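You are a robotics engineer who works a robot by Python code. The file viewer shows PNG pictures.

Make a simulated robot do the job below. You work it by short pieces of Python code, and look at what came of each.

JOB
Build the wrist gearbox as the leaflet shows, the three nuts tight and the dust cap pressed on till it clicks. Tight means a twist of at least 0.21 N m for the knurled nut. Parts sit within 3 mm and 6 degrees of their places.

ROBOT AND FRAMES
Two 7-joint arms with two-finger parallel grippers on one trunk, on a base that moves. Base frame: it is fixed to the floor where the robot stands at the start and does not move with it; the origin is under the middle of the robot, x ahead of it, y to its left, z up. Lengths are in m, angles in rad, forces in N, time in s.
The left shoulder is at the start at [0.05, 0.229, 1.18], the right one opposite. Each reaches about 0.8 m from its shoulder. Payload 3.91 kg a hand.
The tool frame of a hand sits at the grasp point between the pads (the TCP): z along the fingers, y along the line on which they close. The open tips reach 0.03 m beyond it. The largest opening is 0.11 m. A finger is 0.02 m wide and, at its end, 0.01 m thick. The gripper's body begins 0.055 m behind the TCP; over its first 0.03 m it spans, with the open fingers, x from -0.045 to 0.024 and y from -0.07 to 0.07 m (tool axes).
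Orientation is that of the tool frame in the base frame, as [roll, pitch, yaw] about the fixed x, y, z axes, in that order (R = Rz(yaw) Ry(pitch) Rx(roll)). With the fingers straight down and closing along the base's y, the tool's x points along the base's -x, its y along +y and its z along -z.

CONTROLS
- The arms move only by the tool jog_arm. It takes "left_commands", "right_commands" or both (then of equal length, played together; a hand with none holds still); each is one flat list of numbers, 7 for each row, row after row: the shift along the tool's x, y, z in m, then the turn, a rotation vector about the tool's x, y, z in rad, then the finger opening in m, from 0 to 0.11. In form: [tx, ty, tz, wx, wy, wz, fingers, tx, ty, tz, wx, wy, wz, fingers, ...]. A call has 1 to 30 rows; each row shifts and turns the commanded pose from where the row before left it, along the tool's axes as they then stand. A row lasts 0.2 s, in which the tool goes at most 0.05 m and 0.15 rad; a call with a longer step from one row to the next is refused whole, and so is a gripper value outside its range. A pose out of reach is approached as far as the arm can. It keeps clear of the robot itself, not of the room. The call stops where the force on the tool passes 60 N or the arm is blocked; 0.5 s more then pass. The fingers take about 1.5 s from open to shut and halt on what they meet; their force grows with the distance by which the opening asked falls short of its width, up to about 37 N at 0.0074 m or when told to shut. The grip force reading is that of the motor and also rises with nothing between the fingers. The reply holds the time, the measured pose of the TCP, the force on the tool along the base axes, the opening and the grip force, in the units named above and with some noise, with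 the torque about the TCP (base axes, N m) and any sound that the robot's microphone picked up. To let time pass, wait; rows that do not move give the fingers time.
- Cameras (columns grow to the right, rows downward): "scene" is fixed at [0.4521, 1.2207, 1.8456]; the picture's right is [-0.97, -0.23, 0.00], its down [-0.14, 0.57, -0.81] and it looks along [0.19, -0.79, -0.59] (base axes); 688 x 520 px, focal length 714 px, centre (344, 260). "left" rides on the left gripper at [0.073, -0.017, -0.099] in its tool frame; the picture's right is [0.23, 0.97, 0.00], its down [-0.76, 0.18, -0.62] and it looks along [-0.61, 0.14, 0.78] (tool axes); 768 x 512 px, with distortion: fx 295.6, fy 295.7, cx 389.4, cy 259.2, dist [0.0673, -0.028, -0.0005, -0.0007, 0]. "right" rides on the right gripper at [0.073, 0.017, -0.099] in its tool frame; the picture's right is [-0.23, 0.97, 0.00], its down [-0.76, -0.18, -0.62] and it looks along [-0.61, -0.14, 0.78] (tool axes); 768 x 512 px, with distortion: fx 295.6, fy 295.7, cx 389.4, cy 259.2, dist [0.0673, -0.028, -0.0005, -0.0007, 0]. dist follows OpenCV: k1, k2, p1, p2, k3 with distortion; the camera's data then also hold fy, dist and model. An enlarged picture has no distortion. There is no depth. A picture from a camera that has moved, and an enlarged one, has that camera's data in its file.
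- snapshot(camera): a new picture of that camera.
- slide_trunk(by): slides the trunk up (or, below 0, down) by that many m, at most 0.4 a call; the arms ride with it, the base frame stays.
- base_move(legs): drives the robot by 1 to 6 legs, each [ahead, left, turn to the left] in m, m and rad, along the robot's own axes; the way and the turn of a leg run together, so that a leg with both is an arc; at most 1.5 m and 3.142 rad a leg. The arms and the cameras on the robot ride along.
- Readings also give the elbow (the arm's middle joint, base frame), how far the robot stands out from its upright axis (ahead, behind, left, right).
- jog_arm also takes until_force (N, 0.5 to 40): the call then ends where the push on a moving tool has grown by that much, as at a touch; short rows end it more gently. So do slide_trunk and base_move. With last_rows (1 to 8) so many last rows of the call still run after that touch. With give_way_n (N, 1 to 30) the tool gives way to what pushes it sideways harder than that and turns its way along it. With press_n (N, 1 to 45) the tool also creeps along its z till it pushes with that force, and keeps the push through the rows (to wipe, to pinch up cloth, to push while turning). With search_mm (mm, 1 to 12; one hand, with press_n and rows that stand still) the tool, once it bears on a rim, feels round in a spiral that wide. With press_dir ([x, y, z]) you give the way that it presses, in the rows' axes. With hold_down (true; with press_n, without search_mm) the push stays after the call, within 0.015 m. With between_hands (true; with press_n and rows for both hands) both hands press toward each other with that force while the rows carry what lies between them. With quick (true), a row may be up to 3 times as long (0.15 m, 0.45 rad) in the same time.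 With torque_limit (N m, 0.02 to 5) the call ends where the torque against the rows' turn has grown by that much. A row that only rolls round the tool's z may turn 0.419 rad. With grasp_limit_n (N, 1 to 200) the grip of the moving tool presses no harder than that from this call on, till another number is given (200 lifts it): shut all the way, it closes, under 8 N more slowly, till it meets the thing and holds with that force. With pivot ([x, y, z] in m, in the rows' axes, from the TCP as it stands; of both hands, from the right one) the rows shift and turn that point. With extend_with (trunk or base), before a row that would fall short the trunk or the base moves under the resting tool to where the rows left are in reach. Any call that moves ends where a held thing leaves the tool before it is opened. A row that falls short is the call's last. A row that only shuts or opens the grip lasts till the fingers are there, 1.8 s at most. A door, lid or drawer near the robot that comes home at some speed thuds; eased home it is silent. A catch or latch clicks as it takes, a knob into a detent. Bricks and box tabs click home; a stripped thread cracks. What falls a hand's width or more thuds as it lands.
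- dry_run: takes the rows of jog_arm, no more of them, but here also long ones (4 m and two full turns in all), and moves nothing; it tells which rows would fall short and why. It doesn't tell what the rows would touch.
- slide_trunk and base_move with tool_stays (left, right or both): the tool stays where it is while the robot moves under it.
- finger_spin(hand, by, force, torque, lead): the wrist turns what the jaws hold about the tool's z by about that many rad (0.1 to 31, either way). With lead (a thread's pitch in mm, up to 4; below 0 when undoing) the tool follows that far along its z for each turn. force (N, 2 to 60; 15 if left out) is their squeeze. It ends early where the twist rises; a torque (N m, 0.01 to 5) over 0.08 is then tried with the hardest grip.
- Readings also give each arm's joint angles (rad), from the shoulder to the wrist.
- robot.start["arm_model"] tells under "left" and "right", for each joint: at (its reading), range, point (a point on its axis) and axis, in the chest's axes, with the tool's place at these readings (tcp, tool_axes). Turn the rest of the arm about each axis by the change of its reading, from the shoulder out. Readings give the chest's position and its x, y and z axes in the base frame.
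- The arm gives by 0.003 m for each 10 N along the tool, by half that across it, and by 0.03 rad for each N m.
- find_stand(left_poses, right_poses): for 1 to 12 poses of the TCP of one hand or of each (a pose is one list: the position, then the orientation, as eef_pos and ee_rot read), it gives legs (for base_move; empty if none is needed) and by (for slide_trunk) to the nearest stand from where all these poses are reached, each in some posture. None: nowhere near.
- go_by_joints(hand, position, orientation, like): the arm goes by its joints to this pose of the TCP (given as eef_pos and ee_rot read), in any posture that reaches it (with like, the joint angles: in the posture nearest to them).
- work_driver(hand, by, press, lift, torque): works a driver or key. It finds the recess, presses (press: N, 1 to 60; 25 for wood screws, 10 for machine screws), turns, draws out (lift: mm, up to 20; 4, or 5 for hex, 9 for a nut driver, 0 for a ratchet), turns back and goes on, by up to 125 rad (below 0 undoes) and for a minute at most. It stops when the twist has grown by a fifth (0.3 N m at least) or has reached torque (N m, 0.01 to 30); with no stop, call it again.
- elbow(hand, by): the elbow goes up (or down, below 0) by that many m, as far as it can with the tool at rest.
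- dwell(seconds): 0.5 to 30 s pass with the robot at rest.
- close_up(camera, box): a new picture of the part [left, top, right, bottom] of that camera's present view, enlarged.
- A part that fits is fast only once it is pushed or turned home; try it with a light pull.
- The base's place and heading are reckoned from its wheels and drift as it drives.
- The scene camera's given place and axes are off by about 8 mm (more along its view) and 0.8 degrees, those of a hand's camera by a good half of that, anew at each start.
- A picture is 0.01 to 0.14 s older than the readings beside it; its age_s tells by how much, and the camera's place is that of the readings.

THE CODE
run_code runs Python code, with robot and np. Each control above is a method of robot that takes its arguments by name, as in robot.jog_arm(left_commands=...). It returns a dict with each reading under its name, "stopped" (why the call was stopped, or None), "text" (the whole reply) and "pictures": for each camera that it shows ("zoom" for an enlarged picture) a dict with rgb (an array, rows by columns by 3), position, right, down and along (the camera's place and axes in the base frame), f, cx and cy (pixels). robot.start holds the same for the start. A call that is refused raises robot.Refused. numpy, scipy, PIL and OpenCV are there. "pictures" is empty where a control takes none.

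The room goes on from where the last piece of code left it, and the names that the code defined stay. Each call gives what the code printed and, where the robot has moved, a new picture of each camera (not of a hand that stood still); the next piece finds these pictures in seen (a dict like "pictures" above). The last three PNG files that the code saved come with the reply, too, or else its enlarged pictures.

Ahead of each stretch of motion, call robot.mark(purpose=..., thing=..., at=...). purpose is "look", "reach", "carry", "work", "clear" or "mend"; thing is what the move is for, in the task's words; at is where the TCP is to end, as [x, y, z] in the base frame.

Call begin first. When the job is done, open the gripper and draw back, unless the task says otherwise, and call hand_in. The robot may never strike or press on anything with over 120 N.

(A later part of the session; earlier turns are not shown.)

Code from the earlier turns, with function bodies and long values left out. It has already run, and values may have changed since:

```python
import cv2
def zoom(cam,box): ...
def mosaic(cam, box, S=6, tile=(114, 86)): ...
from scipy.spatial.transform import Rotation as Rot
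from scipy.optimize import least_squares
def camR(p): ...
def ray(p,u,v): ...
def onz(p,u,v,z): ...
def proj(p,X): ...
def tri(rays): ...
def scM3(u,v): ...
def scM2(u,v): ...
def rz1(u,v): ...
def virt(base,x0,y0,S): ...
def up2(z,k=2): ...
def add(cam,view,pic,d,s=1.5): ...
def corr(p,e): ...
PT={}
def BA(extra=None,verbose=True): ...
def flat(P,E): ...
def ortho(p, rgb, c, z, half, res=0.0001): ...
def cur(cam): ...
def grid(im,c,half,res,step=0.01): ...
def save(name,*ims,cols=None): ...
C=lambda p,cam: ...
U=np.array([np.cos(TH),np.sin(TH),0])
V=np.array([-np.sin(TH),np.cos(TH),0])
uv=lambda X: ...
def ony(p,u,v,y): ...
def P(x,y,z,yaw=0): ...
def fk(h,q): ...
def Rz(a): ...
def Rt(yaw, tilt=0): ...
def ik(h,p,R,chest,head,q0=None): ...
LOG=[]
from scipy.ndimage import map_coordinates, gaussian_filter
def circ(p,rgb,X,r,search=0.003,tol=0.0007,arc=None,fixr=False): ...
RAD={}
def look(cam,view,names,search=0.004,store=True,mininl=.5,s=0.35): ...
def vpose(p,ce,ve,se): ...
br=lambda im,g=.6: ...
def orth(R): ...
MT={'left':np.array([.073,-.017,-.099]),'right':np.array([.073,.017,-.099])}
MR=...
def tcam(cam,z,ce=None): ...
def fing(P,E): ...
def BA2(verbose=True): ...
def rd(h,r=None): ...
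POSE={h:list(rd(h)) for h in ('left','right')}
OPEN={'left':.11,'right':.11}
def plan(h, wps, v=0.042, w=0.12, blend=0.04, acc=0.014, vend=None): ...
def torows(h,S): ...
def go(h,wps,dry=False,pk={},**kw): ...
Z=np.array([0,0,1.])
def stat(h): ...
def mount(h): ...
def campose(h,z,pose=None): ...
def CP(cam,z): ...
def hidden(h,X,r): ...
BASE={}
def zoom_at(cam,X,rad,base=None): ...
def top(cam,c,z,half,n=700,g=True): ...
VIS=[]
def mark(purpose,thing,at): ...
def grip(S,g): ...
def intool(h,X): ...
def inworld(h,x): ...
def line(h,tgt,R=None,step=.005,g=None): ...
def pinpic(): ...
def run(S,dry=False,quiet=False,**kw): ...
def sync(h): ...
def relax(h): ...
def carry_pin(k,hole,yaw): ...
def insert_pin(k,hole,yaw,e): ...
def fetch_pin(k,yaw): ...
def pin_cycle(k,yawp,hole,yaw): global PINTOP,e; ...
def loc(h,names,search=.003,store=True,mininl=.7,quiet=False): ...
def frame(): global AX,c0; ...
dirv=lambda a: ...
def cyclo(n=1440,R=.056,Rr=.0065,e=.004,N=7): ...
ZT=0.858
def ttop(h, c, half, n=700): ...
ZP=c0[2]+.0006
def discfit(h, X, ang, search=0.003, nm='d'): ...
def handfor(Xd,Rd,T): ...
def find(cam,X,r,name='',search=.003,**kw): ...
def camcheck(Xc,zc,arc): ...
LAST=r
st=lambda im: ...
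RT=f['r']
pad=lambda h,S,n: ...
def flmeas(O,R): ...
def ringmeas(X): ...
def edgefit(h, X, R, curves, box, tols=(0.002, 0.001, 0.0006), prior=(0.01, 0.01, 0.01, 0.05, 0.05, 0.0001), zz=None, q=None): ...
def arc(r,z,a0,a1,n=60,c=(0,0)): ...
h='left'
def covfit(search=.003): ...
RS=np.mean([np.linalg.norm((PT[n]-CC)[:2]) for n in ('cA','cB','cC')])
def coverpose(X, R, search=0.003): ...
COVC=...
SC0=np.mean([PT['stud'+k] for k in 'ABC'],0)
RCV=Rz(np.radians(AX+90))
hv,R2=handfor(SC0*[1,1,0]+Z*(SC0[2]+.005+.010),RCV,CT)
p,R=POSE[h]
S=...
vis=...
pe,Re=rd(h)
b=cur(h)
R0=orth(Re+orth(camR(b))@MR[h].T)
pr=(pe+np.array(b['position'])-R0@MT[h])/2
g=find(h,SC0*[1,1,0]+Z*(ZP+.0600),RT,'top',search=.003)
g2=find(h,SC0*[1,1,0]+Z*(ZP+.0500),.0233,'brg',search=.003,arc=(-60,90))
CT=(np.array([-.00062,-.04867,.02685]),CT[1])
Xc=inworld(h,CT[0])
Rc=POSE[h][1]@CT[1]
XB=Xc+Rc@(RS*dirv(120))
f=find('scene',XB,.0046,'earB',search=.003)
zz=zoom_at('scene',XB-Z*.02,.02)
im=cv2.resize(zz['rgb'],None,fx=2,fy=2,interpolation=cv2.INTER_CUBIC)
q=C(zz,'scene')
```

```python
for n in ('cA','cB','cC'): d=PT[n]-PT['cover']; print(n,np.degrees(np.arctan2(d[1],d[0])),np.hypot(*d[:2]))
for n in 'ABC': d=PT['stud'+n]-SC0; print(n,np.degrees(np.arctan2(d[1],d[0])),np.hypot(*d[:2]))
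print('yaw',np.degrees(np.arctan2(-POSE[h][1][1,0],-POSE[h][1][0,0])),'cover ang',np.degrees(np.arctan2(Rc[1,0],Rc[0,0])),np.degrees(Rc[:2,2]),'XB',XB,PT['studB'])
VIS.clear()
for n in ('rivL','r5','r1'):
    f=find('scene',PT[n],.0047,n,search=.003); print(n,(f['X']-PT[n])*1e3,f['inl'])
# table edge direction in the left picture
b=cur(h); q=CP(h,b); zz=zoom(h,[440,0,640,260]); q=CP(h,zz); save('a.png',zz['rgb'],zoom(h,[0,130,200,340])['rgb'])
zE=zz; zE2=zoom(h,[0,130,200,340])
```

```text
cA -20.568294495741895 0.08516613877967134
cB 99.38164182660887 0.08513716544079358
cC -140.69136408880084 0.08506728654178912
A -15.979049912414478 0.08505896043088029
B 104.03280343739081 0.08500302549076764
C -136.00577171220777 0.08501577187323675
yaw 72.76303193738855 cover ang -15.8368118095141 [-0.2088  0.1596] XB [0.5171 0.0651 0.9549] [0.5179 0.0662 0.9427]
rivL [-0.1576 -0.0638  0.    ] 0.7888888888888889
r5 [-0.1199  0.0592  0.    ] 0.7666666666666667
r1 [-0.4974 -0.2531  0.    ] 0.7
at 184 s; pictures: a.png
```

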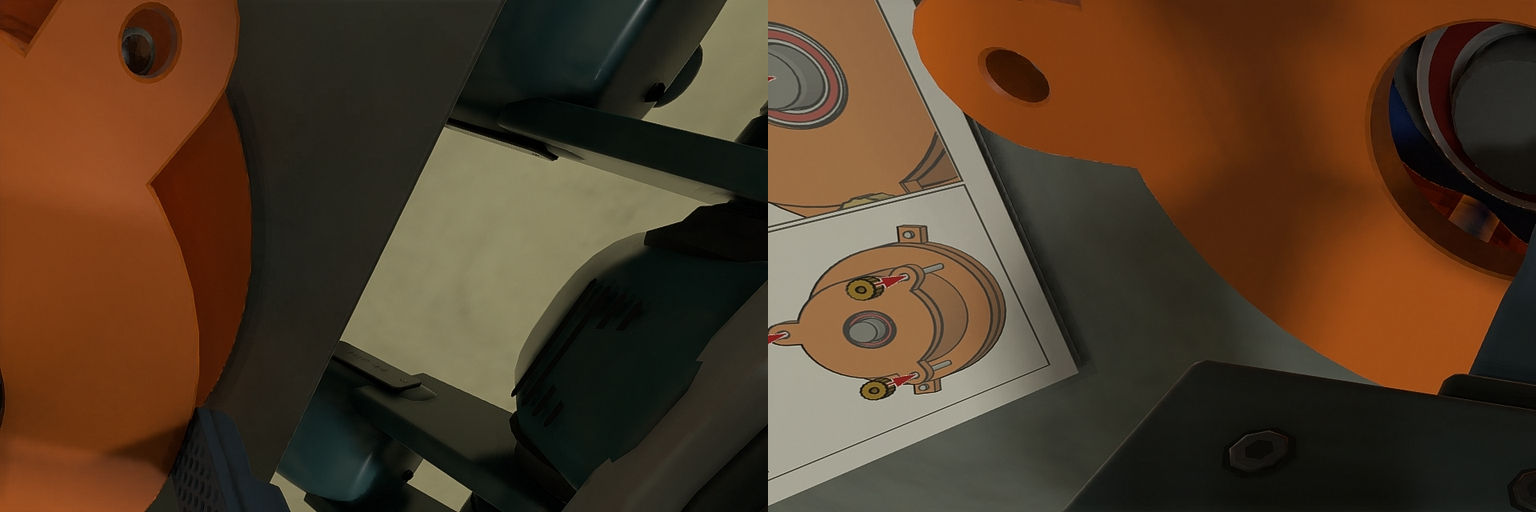

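```python
q=CP(h,zE); g_=zE['rgb'].astype(float).sum(2); pts=[]
for v_ in list(range(135,330,6))+list(range(474,484,2)):
    u0=int(446+(v_-125)*(341-446)/215); row=gaussian_filter(g_[v_,u0-8:u0+9],.8); d=np.gradient(row); k=d.argmax()
    if 0<k<16: pts.append(onz(q,u0-8+k+.5*(d[k-1]-d[k+1])/(d[k-1]-2*d[k]+d[k+1]),v_,ZT))
pts=np.array(pts); c_=np.polyfit(pts@V,pts@U,1); print('edge dir',74-np.degrees(c_[0]),'u',np.polyval(c_,.13),len(pts))
zz=zoom_at('scene',Xc+.04*V,.06); q=C(zz,'scene'); im=cv2.resize(zz['rgb'],None,fx=2,fy=2,interpolation=cv2.INTER_CUBIC)
for P_,N_ in [arc(.0724,-.0087,20,106,30),arc(.015,0,30,210,30,(RS*dirv(120))[:2]),arc(.015,-.0087,30,210,30,(RS*dirv(120))[:2]),arc(.0046,0,0,360,16,(RS*dirv(120))[:2])]:
    for u_ in proj(q,Xc+P_@Rc.T)*2+.5: cv2.circle(im,(int(round(u_[0])),int(round(u_[1]))),1,(0,255,0),-1)
save('a.png',im[200:800,200:1100])
f=find(h,Xc+Rc@(RS*dirv(240)),.00463,'hC',search=.002,tol=.0004); print('hole C vs model',(f['X']-Xc-Rc@(RS*dirv(240)))*1e3,f['r'],f['inl'])
f=find(h,Xc+Rc@(RS*dirv(0)),.00463,'hA',search=.002,tol=.0004); print('hole A vs model',(f['X']-Xc-Rc@(RS*dirv(0)))*1e3,f['r'],f['inl'])
save('b.png',br(top(h,PT['studC'],PT['studC'][2],.008,600),.6),br(top(h,PT['studC'],Xc[2],.008,600),.6))
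```

```text
edge dir 73.90767878160749 u 0.37387696516096924 38
hole C vs model [-0.2293 -0.0904  0.    ] 0.004703243693677215 0.9666666666666667
hole A vs model [ 0.0469 -0.0501  0.    ] 0.004671214325950676 0.9555555555555556
at 184 s; pictures: a.png, b.png
```

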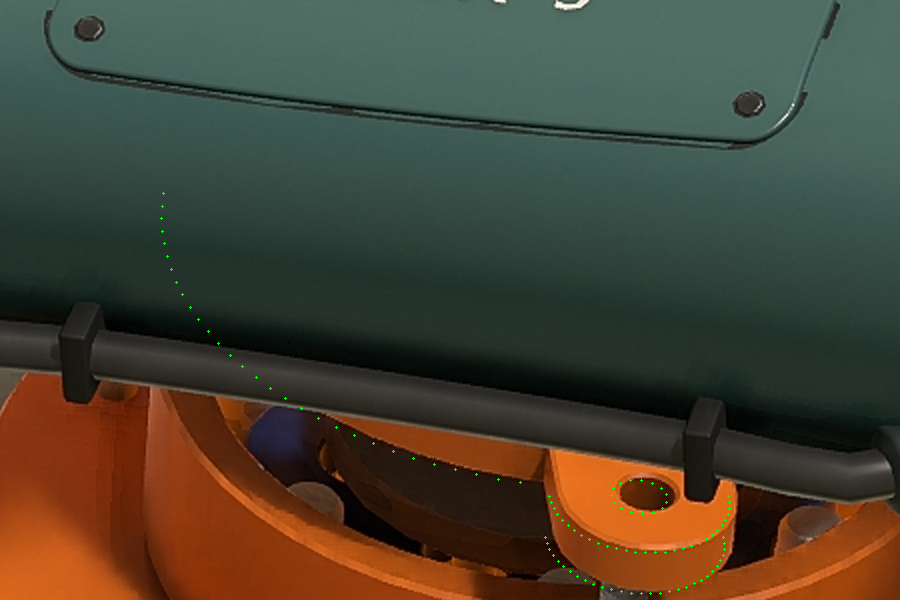

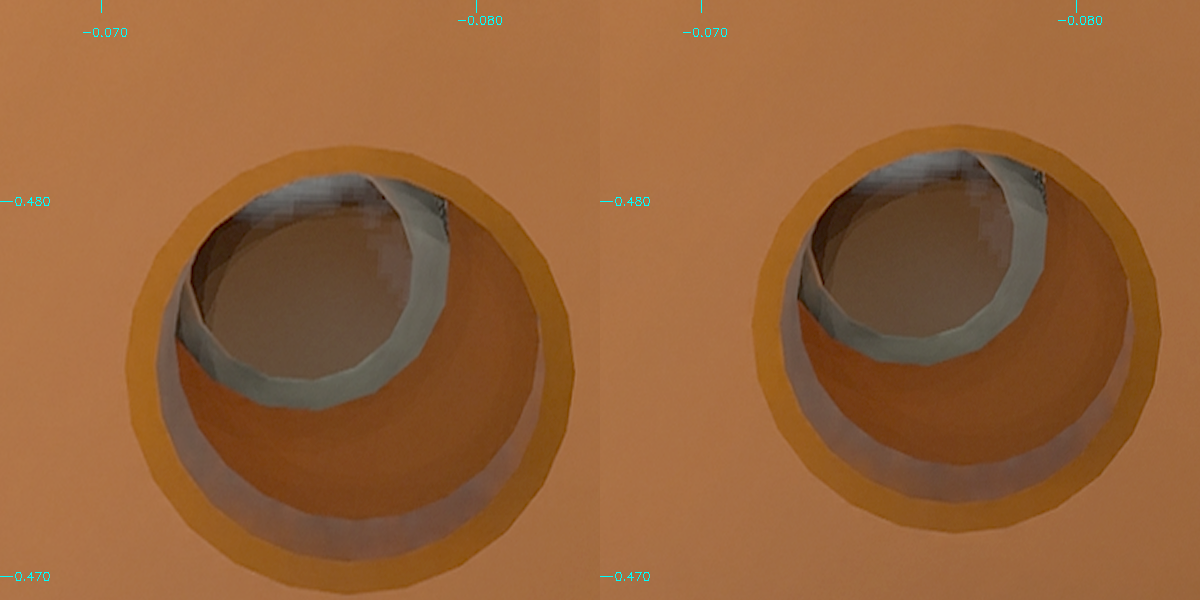

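```python
POSE[h][0]=POSE[h][0]+[-.001,0,.0004]; sync(h); Xc=inworld(h,CT[0]); print((Xc-SC0)*1e3)
a,R2=handfor(SC0*[1,1,0]+[0,-.0002,0]+Z*(Xc[2]-.0006),RCV,CT); tgt=a-Z*.0095
S=[(a,R2,0.),(a-Z*.0006,R2,0.)]+[(a+(tgt-a)*t,R2,0.) for t in np.linspace(0,1,6)[1:]]
mark('carry','cover',tgt); run({h:S},until_force=6)
VIS.clear(); f=find(h,PT['studC'],.003,'studC',search=.002,tol=.0003); print((f['X']-PT['studC'])*1e3,f['r'],f['inl'])
zz=zoom_at('scene',PT['studB']-Z*.01,.02)
save('a.png',zoom(h,[370,0,480,73])['rgb'],zoom(h,[30,110,160,200])['rgb'],br(zoom(h,[220,120,380,260])['rgb'],.7),zz['rgb'],cols=2)
```

```text
[-1.5731 -1.174  12.9361]
left t 185.6 n 7 pos [ 0.494  -0.0018  0.9722] d [ 1.9  0.6 -0.3] [ 4.  -5.1 -2. ] F [-0.2, 0.4, -3.4] T [0.14, 0.24, 0.1] w 0.0466 36.7 q [1.452, 0.264, -1.531, 2.217, -1.656, 1.648, 0.351]
[-0.2825 -0.205   0.    ] 0.002966378718067357 1.0
at 186 s; pictures: scene, left, a.png
```

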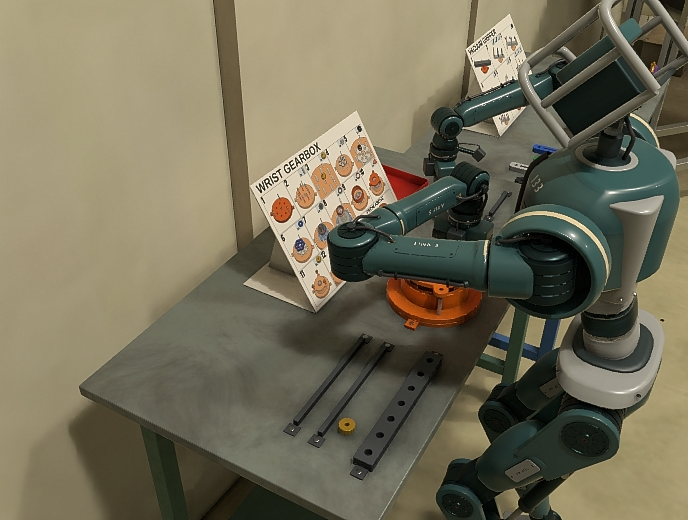

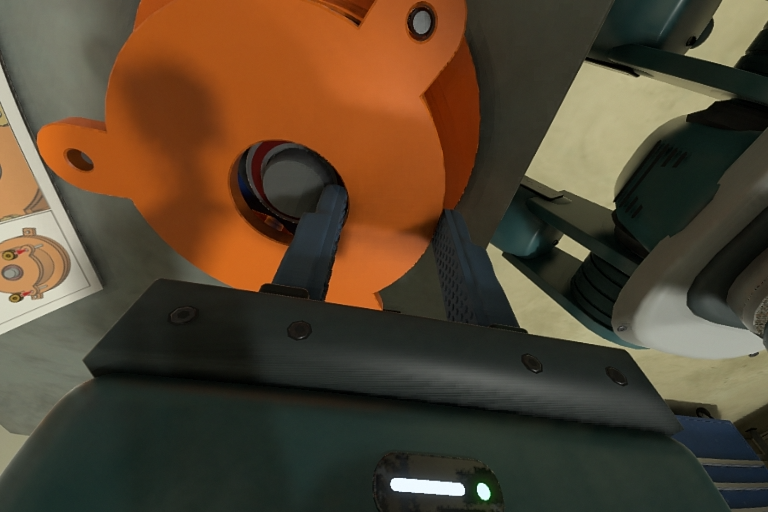

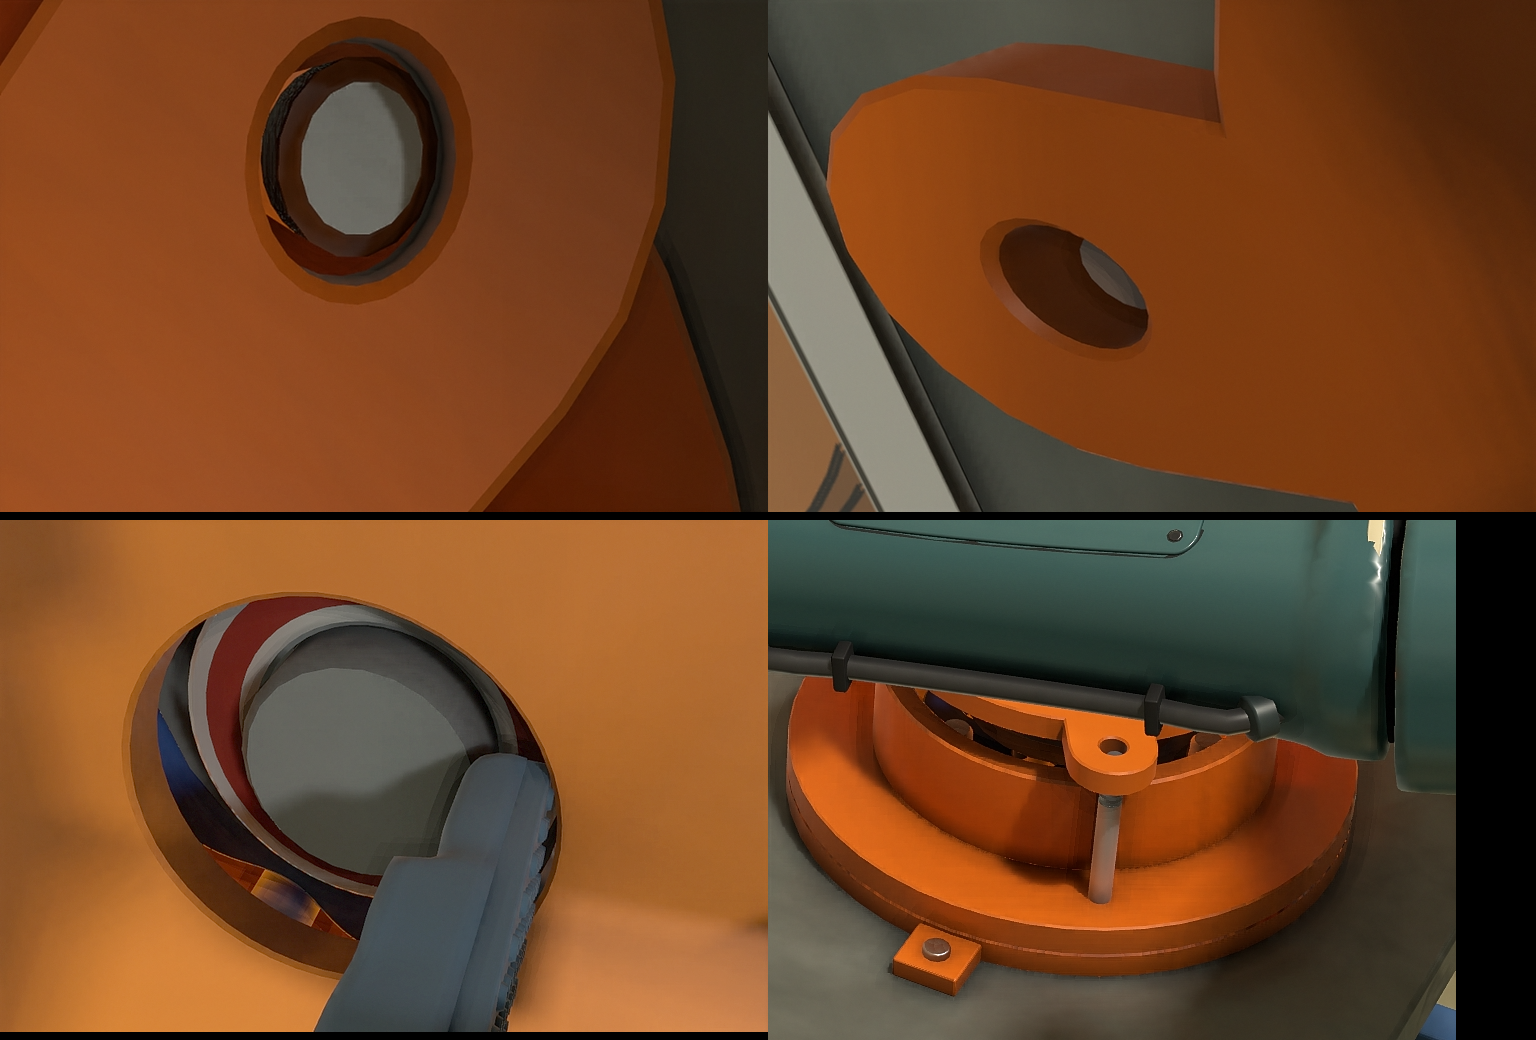

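```python
p,R=POSE[h]; p2=p+Z*.0008
mark('clear','cover',p2+Z*.03); r=run({h:[(p2,R,0.),(p2,R,.053),(p2+Z*.008,R,.053),(p2+Z*.02,R,.053),(p2+Z*.028,R,.053)]}); print(r['text'][-300:])
loc(h,['studA','studB','studC','rivL','rivR','r5','r6']); sync(h)
Xc,Rc,vis=edgefit(h,SC0*[1,1,0]+Z*(ZP+.048),RCV,COVC,[25,0,490,320],tols=(.003,.0015,.0008,.0006),prior=(.01,.01,.01,.05,.05,.05)); print((Xc-SC0*[1,1,0]-Z*ZP)*1e3)
zz=zoom_at('scene',PT['studB']-Z*.02,.02)
save('a.png',vis,zz['rgb'])
```

```text
left t 187.1 n 5 pos [ 0.4949 -0.0018  1.0023] d [2.4 0.4 1. ] [-0.7 -2.1 -2. ] F [0.5, -0.2, 1.7] T [-0.06, 0.01, 0.01] w 0.0526 0.1 q [1.501, 0.257, -1.461, 2.215, -1.571, 1.684, 0.356]
nts allow a turn about the tool's z of: [3.316, -2.618]
trunk travel left (down, up): [-0.4, 0.103]
robot x, y, heading: [0.2375, 0.0702, -0.281]
stands out: [0.481, 0.295, 0.35, 0.56]
chest position: [0.2401, 0.0652, 1.1763]
chest axes: [[0.961, -0.2766, 0.0], [0.2766, 0.961, 0.0], [0.0, 0.0, 1.0]]
lv67 ['studA', 'studB', 'studC'] rms 0.05 pose [ 0.4929 -0.0028  1.0015] vs read [-0.9 -1.  -0.7 -0.3 -0.1  0.3]
fit [ 0.5386 -0.0155  0.9276] tilt [-0.7  -0.16] ang -16.13 inl 182/294 sd [0.03 0.03 0.07 1.47 1.03 0.46]
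[ 0.047   0.7034 47.3548]
at 187 s; pictures: scene, left, a.png
```

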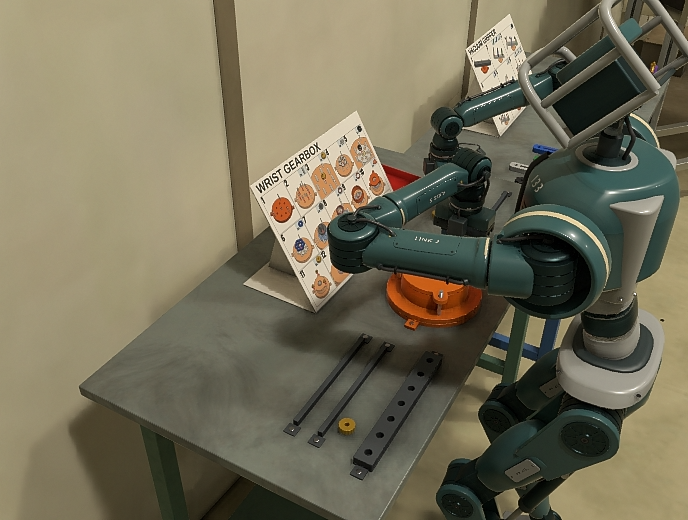

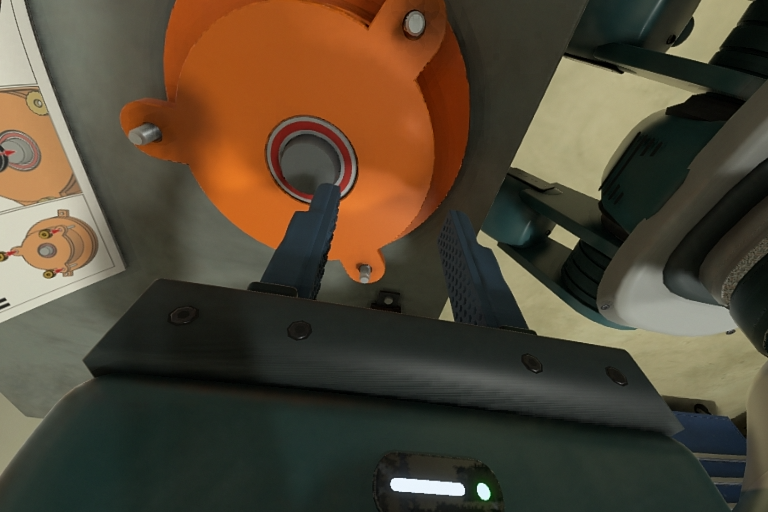

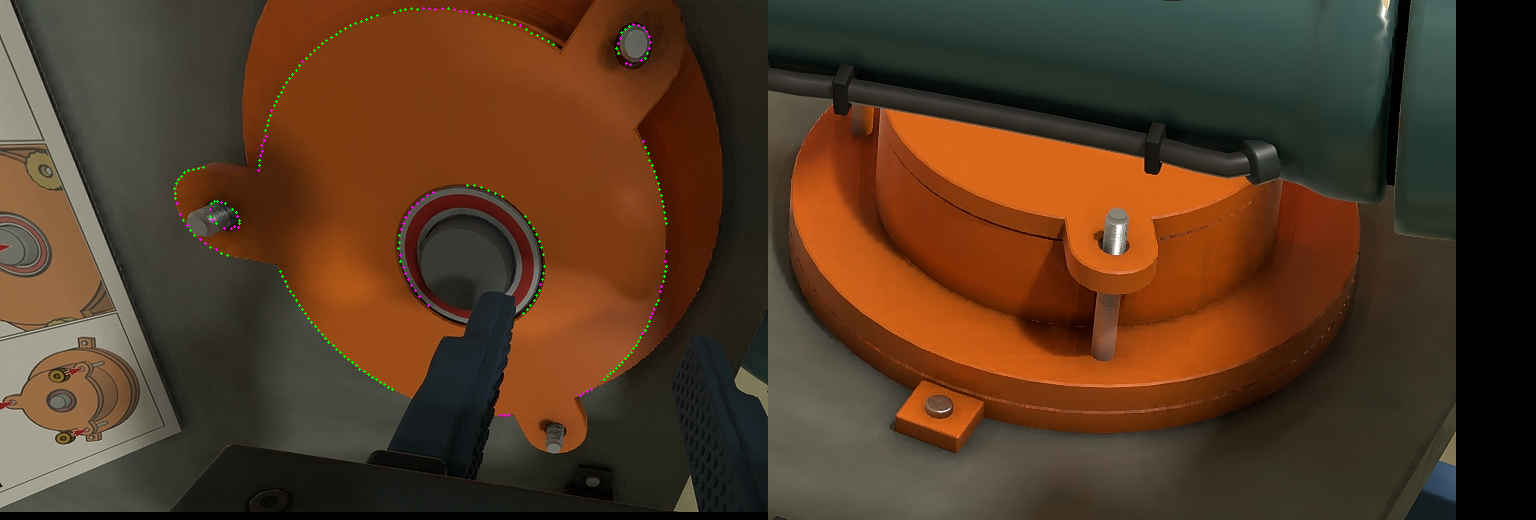

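```python
CVZ=ZP+.0481
zz=zoom_at(h,PT['studA']-Z*.007,.008); q=CP(h,zz); dcam=(q['position']-PT['studA'])*[1,1,0]; dcam/=np.linalg.norm(dcam); t_=np.cross(Z,dcam)
zs=np.arange(0.002,-.017,-.00004); ang=np.radians(np.linspace(-70,70,240))
W_=PT['studA']+zs[:,None,None]*Z+.004*(np.cos(ang)[None,:,None]*dcam+np.sin(ang)[None,:,None]*t_)
u_=proj(q,W_.reshape(-1,3)).astype(np.float32); un=cv2.remap(zz['rgb'],u_[:,0].reshape(len(zs),-1),u_[:,1].reshape(len(zs),-1),cv2.INTER_CUBIC)
pr_=un[110:390,90:150].astype(float).mean((1,2)); pr_-=gaussian_filter(pr_,25); fr=np.linspace(.4,2.5,400); A_=[abs((pr_*np.exp(2j*np.pi*f_*np.arange(len(pr_))*.04)).sum()) for f_ in fr]; print('pitch',1/fr[np.argmax(A_)])
BASE.clear(); loc('right',['nut2','nut3'],store=False); sync('right'); print(intool('right',PT['nut2'])*1e3,PT['nut2'],PT['nut1'])
save('a.png',st(un),st(zz['rgb']),top('right',PT['nut2'],PT['nut2'][2],.02,512))
```

```text
pitch 1.2582781456953642
rv68 ['nut2', 'nut3'] rms 0.02 pose [ 0.5701 -0.3381  0.9307] vs read [-0.3 -0.2  0.4 -0.   0.  -0.2]
[-1.2561  1.4686 56.0887] [ 0.5705 -0.3361  0.8747] [0.6364 0.3915 0.8747]
at 187 s; pictures: none, as the robot has not moved
```

```python
save('thread1.png',st(un),st(zz['rgb']),top('right',PT['nut2'],PT['nut2'][2],.02,512))
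p,R=POSE['left']; n1=PT['nut1']*[1,1,0]+Z*.917
SL=plan('left',[(p+Z*.012+.02*V,R,.05),(n1*[1,1,0]+Z*1.0,Rt(10),.044),(n1,Rt(10),.044)],blend=.06,vend=.009)
n2=PT['nut2']*[1,1,0]+Z*.8945
SR=grip(plan('right',[(n2,Rt(20),.042)],acc=.008,vend=.004),0.); SR=pad('right',SR,len(SL))
run({'left':SL,'right':SR},dry=True)
mark('reach','nuts',n2); run({'left':SL,'right':SR})
loc('left',['nut1','r2','r3','r4','r5','r1','r6']); sync('left'); print(intool('left',PT['nut1'])*1e3)
loc('right',['nut3'],store=False); sync('right')
f=find('right',PT['nut2'],.0043,'nut'); NR=intool('right',f['X']); print(NR*1e3,f['r'],f['inl'])
save('nut1.png',zoom('right',[310,140,470,260])['rgb'],top('left',PT['nut1'],PT['nut1'][2],.02,512))
```

```text
16 every row is in reach
left t 190.7 n 16 pos [0.6345 0.3932 0.9147] d [-1.9  1.7 -2.3] [0.6 0.1 3.1] F [-0.3, -0.1, 0.3] T [0.01, 0.03, 0.02] w 0.0446 0.2 q [1.147, 1.73, -1.457, 2.185, -1.696, 1.285, -2.206]
right t 190.7 n 16 pos [ 0.5712 -0.3347  0.894 ] d [ 0.7  1.4 -0.5] [-4.4  1.6  2.5] F [0.9, 0.2, 0.0] T [0.0, 0.02, 0.03] w 0.0277 37.1 q [1.693, 1.03, -2.033, 1.866, 1.524, -1.216, 0.197]
lv69 ['nut1', 'r2', 'r3'] rms 0.14 pose [0.635  0.3936 0.915 ] vs read [ 0.5  0.6  0.1  0.3 -0.2 -0.2]
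[-1.0193 -2.3369 40.3075]
rv70 ['nut3'] rms 0.01 pose [ 0.5715 -0.3356  0.8938] vs read [-0.5 -0.8  0.3 -0.1  0.  -0.1]
[ 0.8522  0.1733 19.1759] 0.0045423119856744755 0.7222222222222222
at 191 s; pictures: scene, right, left, nut1.png
```

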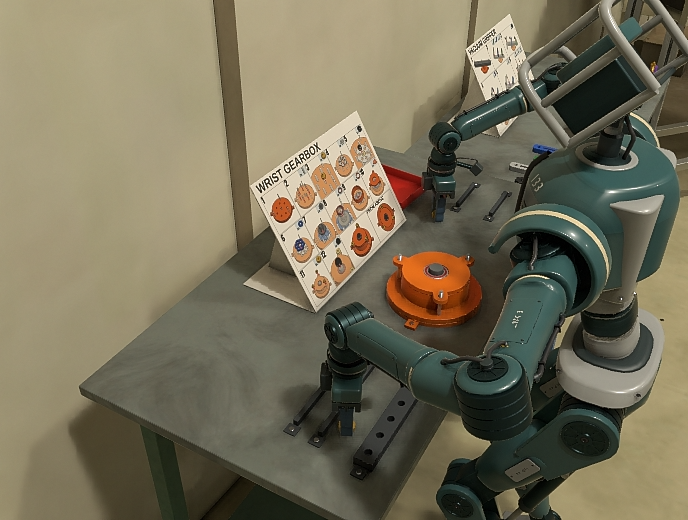

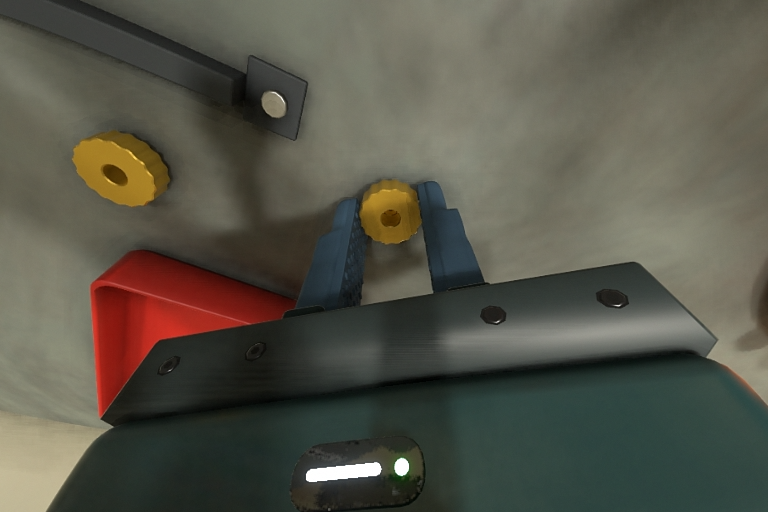

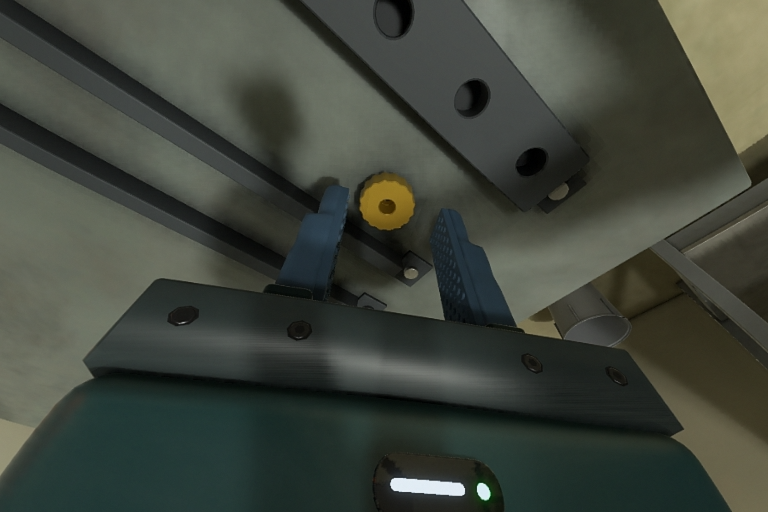

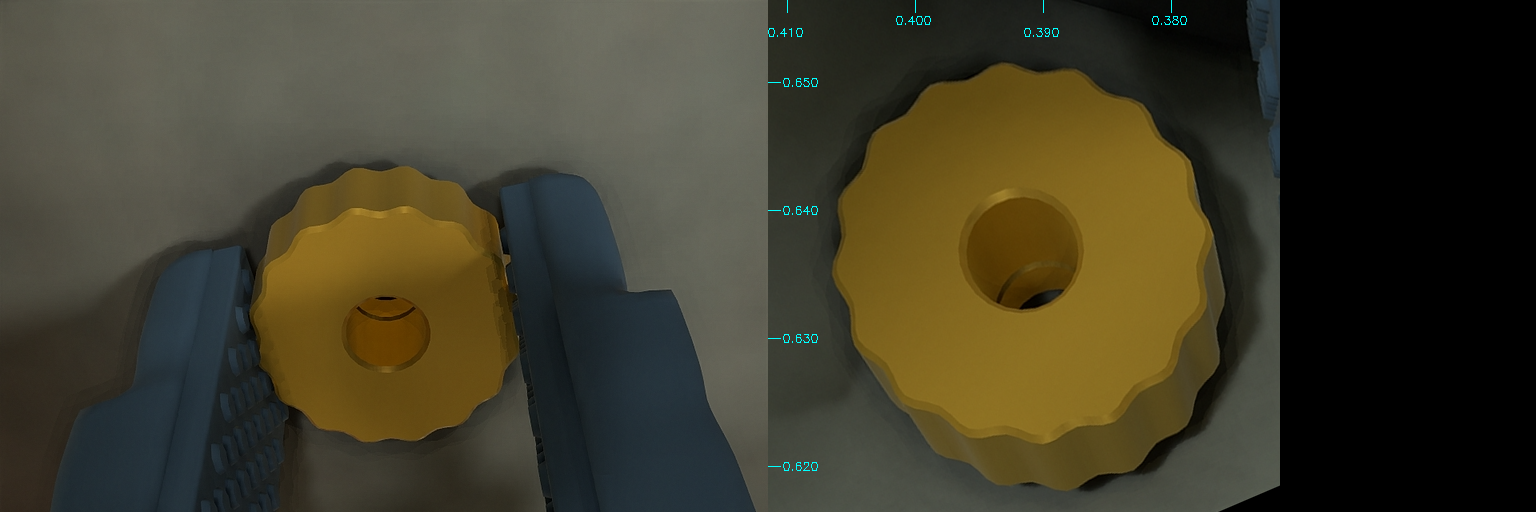

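```python
def knurl(h,X,show=None):
    # radial outline of the far half + bore; returns centre at the height of X and mean radius
    yaw=np.degrees(np.arctan2(-POSE[h][1][1,0],-POSE[h][1][0,0]))
    a=find(h,X,.0048,'bore',search=.002,tol=.0003); b=find(h,X,.0043,'bore',search=.002,tol=.0003)
    zz=zoom_at(h,X,.018); q=CP(h,zz); th=np.radians(yaw+np.linspace(-78,78,157)); rr=np.linspace(.0125,.0162,75); c=a['X']
    W_=c+rr[None,:,None]*np.stack([np.cos(th),np.sin(th),0*th],1)[:,None]
    u_=proj(q,W_.reshape(-1,3)).reshape(len(th),-1,2); im=gaussian_filter((zz['rgb'][...,0].astype(float)-zz['rgb'][...,2]),1)
    pf=map_coordinates(im,[u_[...,1],u_[...,0]],order=1); R_=rr[np.gradient(gaussian_filter(pf,(0,1.5)),axis=1).argmin(1)]
    A_=np.stack([np.ones_like(th),np.cos(th),np.sin(th),np.cos(16*th),np.sin(16*th)],1); s=least_squares(lambda x:A_@x-R_,[.014,0,0,0,0],loss='cauchy',f_scale=1e-4).x
    cc=c+[s[1],s[2],0]
    print(h,'bore',np.round(intool(h,a['X'])*1e3,2),round(a['r']*1e3,2),round(a['inl'],2),np.round(intool(h,b['X'])*1e3,2),round(b['r']*1e3,2),round(b['inl'],2),'knurl',np.round(intool(h,cc)*1e3,2),'R %.3f amp %.2f'%(s[0]*1e3,np.hypot(s[3],s[4])*1e3))
    return cc,s[0],a['X']
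VIS.clear(); k1=knurl('left',PT['nut1']); k2=knurl('right',inworld('right',NR)); save('nut2.png',*VIS)
```

```text
left bore [-1.66 -2.24 40.31] 4.78 0.87 [-1.24 -2.26 40.31] 4.36 1.0 knurl [-1.14 -2.27 40.31] R 14.600 amp 0.35
right bore [ 0.55 -0.12 19.18] 4.79 0.83 [ 0.98 -0.08 19.18] 4.35 0.97 knurl [ 1.07 -0.1  19.18] R 14.630 amp 0.34
at 191 s; pictures: nut2.png
```

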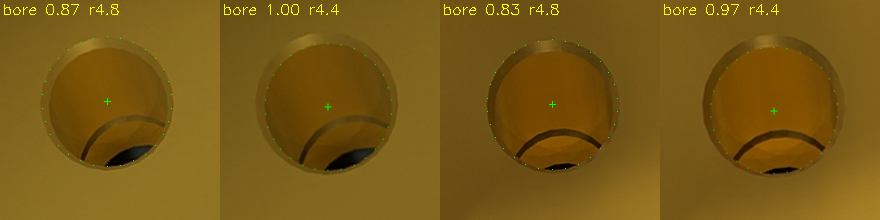

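```python
NR=np.array([.00102,-.0001,.0191]); NH=.0157   # bore edge to the nut's underside
h='right'; p,R=POSE[h]; R2=Rt(60); hv=PT['studA']+Z*(.006+NH)-R2@NR
SR=plan(h,[(p*[1,1,0]+Z*1.0,R,None),(hv*[1,1,0]+Z*1.003,R2,None),(hv,R2,None)],blend=.05,vend=.007)
n1=k1[0]*[1,1,0]+Z*.8945
SL=grip(plan('left',[(n1,Rt(10),.040)],acc=.006,vend=.003),0.); SL=pad('left',SL,len(SR))
mark('carry','nut',hv); run({'left':SL,'right':SR})
loc('left',['r2','r3','r4','r5','r1','r6'],store=False); sync('left'); k1=knurl('left',PT['nut1'])
PT['brg']=SC0*[1,1,0]+Z*(ZP+.0497); RAD['brg']=.0233
loc(h,['studA','studB','studC','rivL','rivR','r5','r6']); sync(h); k2=knurl(h,inworld(h,NR)); print((inworld(h,NR)-PT['studA'])*1e3)
save('nut3.png',zoom('right',[310,120,470,260])['rgb'],zoom('left',[310,140,470,260])['rgb'])
```

```text
left t 194.0 n 14 pos [0.6385 0.3905 0.8963] d [ 2.  -1.1  1.8] [ 1.2  2.2 -0.9] F [0.5, 0.4, 1.4] T [0.04, -0.03, 0.0] w 0.0285 37.1 q [1.197, 1.688, -1.578, 2.155, -1.751, 1.237, -2.189]
right t 194.0 n 14 pos [ 0.6205 -0.0375  0.9836] d [-0.2  1.2  0.2] [-2.   0.5  0.4] F [0.4, 0.2, -0.3] T [0.04, 0.0, 0.0] w 0.0277 36.7 q [1.77, 0.241, -1.815, 1.775, 1.723, -1.344, 0.166]
lv71 ['r2'] rms 0.01 pose [0.638  0.3905 0.8961] vs read [-0.1  0.3  0.3  0.   0.  -0. ]
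left bore [ 0.49  0.07 21.41] 4.82 0.92 [ 0.91 -0.01 21.41] 4.36 1.0 knurl [ 0.72 -0.08 21.41] R 14.370 amp 0.35
rv72 ['studB'] rms 0.00 pose [ 0.6204 -0.0381  0.9838] vs read [-0.2  0.   0.1  0.   0.   0. ]
right bore [ 0.7  -0.19 19.1 ] 4.84 0.89 [ 1.06 -0.07 19.1 ] 4.36 0.97 knurl [ 0.7  -0.16 19.1 ] R 14.182 amp 0.36
[-0.3701  0.5675 22.0133]
at 194 s; pictures: scene, right, left, nut3.png
```

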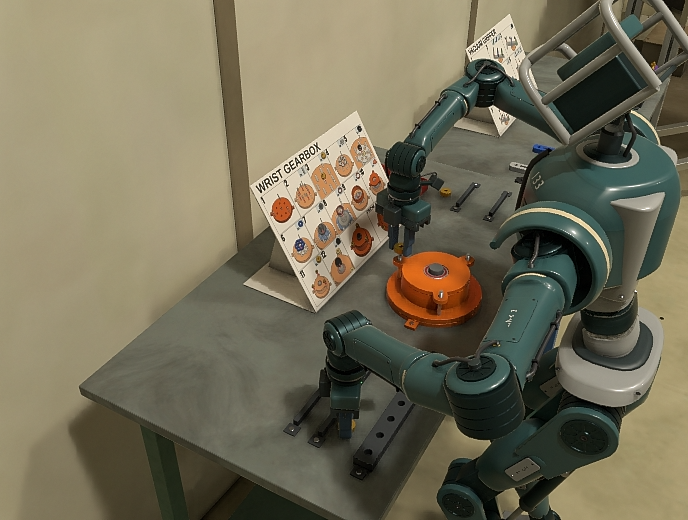

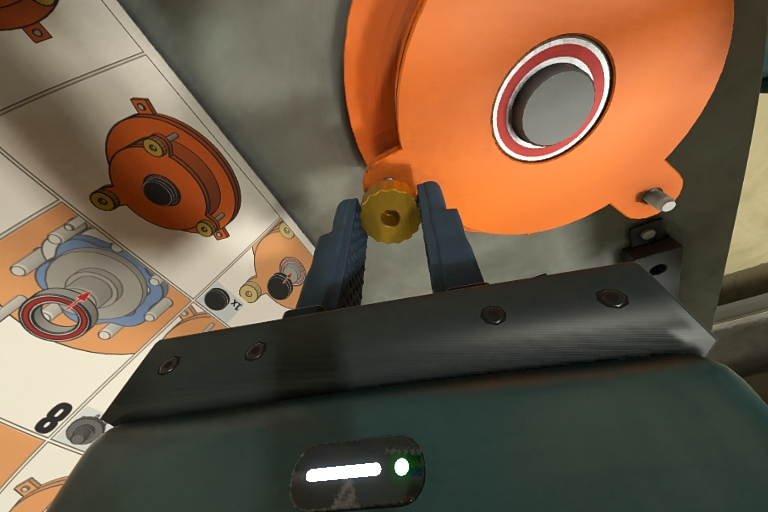

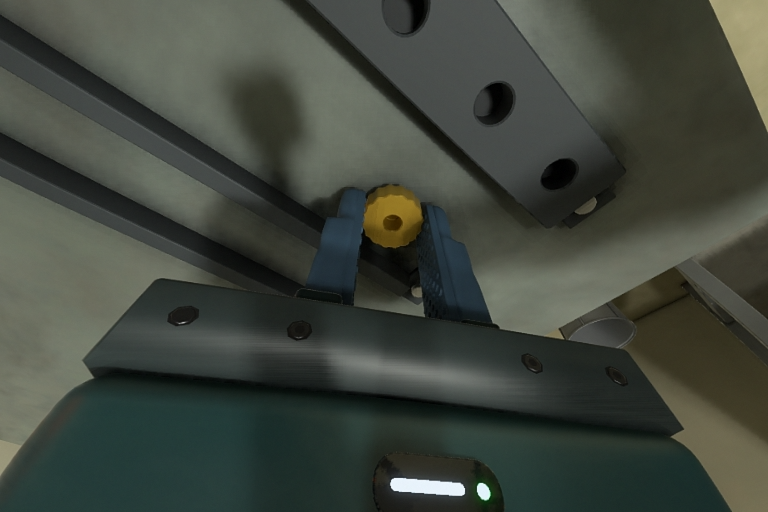

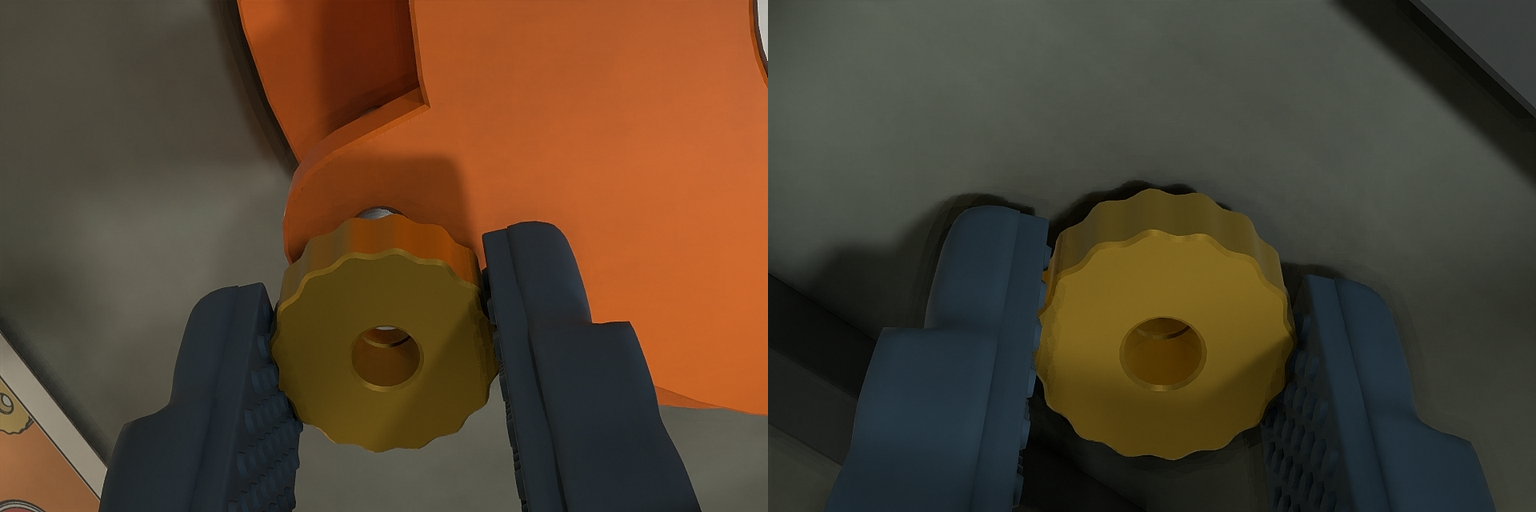

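```python
NL=np.array([.0009,0,.0214]); VIS.clear()
f=find(h,PT['brg'],.0233,'brg',search=.002); g=find('scene',PT['brg'],.0233,'brg',search=.002,arc=(0,170)); print((f['X']-PT['brg'])*1e3,f['r'],f['inl'],(g['X']-PT['brg'])*1e3,g['r'],g['inl'])
g=find('scene',inworld(h,NR)-Z*NH,.0146,'nut',search=.002,tol=.0009,arc=(30,150),fixr=True); print('scene nut underside',(g['X']-PT['studA'])*1e3,g['inl'])
save('nut4.png',*VIS)
a=PT['studA']+Z*(.002+NH)-R2@NR; tgt=a-Z*.012
S=[(a,R2,0.)]+[(a+(tgt-a)*t,R2,0.) for t in np.linspace(0,1,7)[1:]]
mark('carry','nut',tgt); run({h:S},until_force=5)
loc(h,['studB','brg'],store=False); d=inworld(h,NR)-PT['studA']; print(d*1e3,'engaged',(NH-d[2])*1e3)
save('nut5.png',zoom('right',[310,120,470,260])['rgb'],zoom_at('scene',PT['studA'],.02)['rgb'])
```

```text
[ 0.6195 -0.6577  0.    ] 0.023317673143491584 1.0 [0.1981 0.7544 0.    ] 0.023382592606166402 1.0
scene nut underside [0.8811 1.7961 6.3133] 0.45714285714285713
right t 196.3 n 7 pos [ 0.6214 -0.0384  0.97  ] d [0.7 0.3 2.6] [-2.5 -0.4  0.4] F [0.1, 0.5, 0.4] T [-0.05, 0.0, -0.01] w 0.0277 37.1 q [1.745, 0.239, -1.833, 1.773, 1.695, -1.326, 0.168]
!! stopped in row 7 (right hand): the force on the tool changed by as much as was asked; the commanded pose now lies on the row's line, as far along as the tool got ["stopped in row 7 (right hand): the force on the tool changed by as much as was asked; the commanded pose now lies on the row's line, as far along as the tool got"]
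rv73 ['studB', 'brg'] rms 0.14 pose [ 0.62   -0.0381  0.9688] vs read [-1.6  0.2 -0.5 -0.3  0.1 -1.6]
[-0.7374  0.5479  7.1043] engaged 8.595683473450473
at 196 s; pictures: scene, right, nut4.png, nut5.png
```

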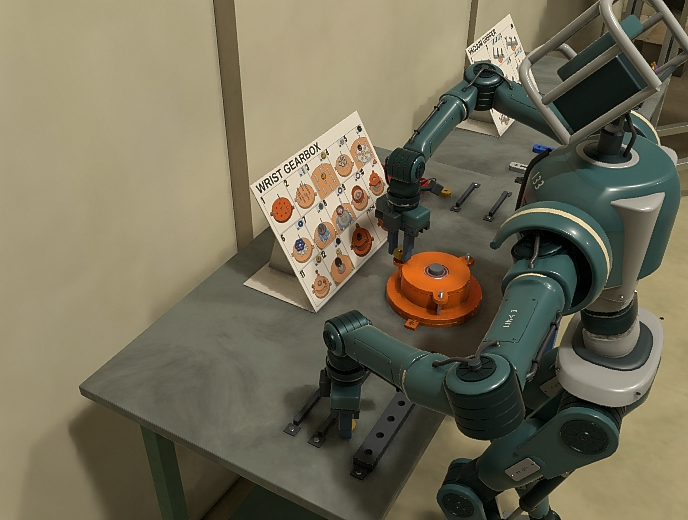

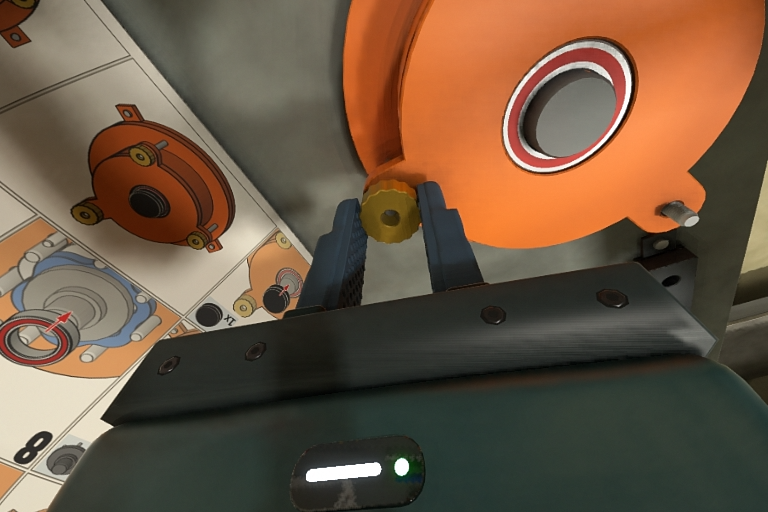

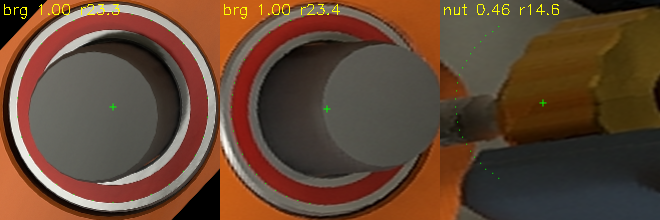

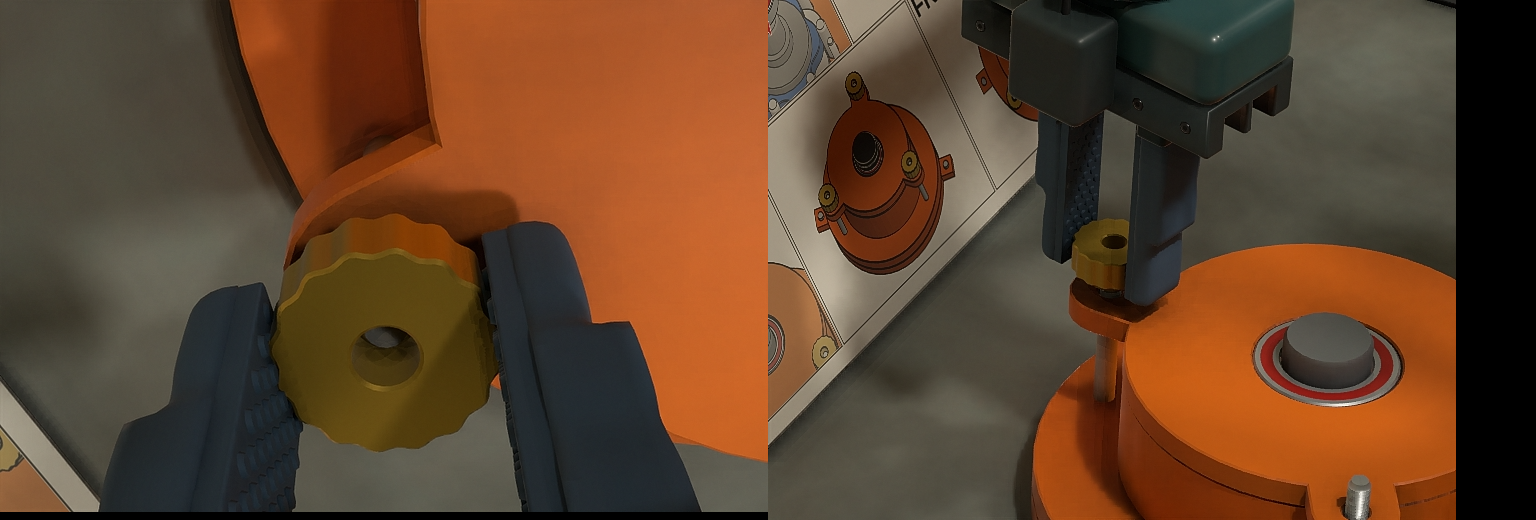

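```python
def spin(h,**kw):
    global LAST
    r=robot.finger_spin(hand=h,**kw); LAST=r; LOG.append(r); BASE.clear(); VIS.clear()
    POSE[h]=list(rd(h)); sync(h); OPEN[h]=r[h+'_gripper_width']
    print(h,'t',r['clock'],'pos',POSE[h][0],'yaw %.1f'%np.degrees(np.arctan2(-POSE[h][1][1,0],-POSE[h][1][0,0])),'F',r[h+'_contact_force'],'T',r[h+'_wrist_torque'],'w',r[h+'_gripper_width'],'q',r[h+'_joint angles'])
    print(r['stopped'],[l for l in r['text'].split('\n') if l and not l.startswith(('left_','right_','clock','trunk','robot x','stands','chest','left joints','right joints'))]); return r
sync(h); p,R=POSE[h]; p2=p+R@[NR[0],NR[1],0]+Z*.0012
mark('work','nut',p2-Z*.006)
run({h:[(p,R,.036),(p2,R,.036)]})
r=spin(h,by=8.0,force=15,torque=0.32,lead=1.25)
save('nut6.png',zoom('right',[310,120,470,260])['rgb'],zoom_at('scene',PT['studA'],.02)['rgb'])
```

```text
right t 197.3 n 2 pos [ 0.619  -0.0393  0.9702] d [-0.6 -0.3  0.1] [1.3 0.5 1.7] F [0.1, -1.0, -0.2] T [-0.02, 0.01, -0.02] w 0.0357 0.1 q [1.747, 0.244, -1.831, 1.778, 1.695, -1.328, 0.169]
right t 226.9 pos [ 0.6213 -0.0383  0.9692] yaw -31.0 F [-1.0, -0.2, 0.4] T [0.0, -0.01, -0.04] w 0.0442 q [1.485, 0.272, -1.55, 1.775, 1.487, -1.592, 1.763]
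None ['fingers rolled: 7.994', 'strokes: 4']
at 227 s; pictures: scene, right, nut6.png
```

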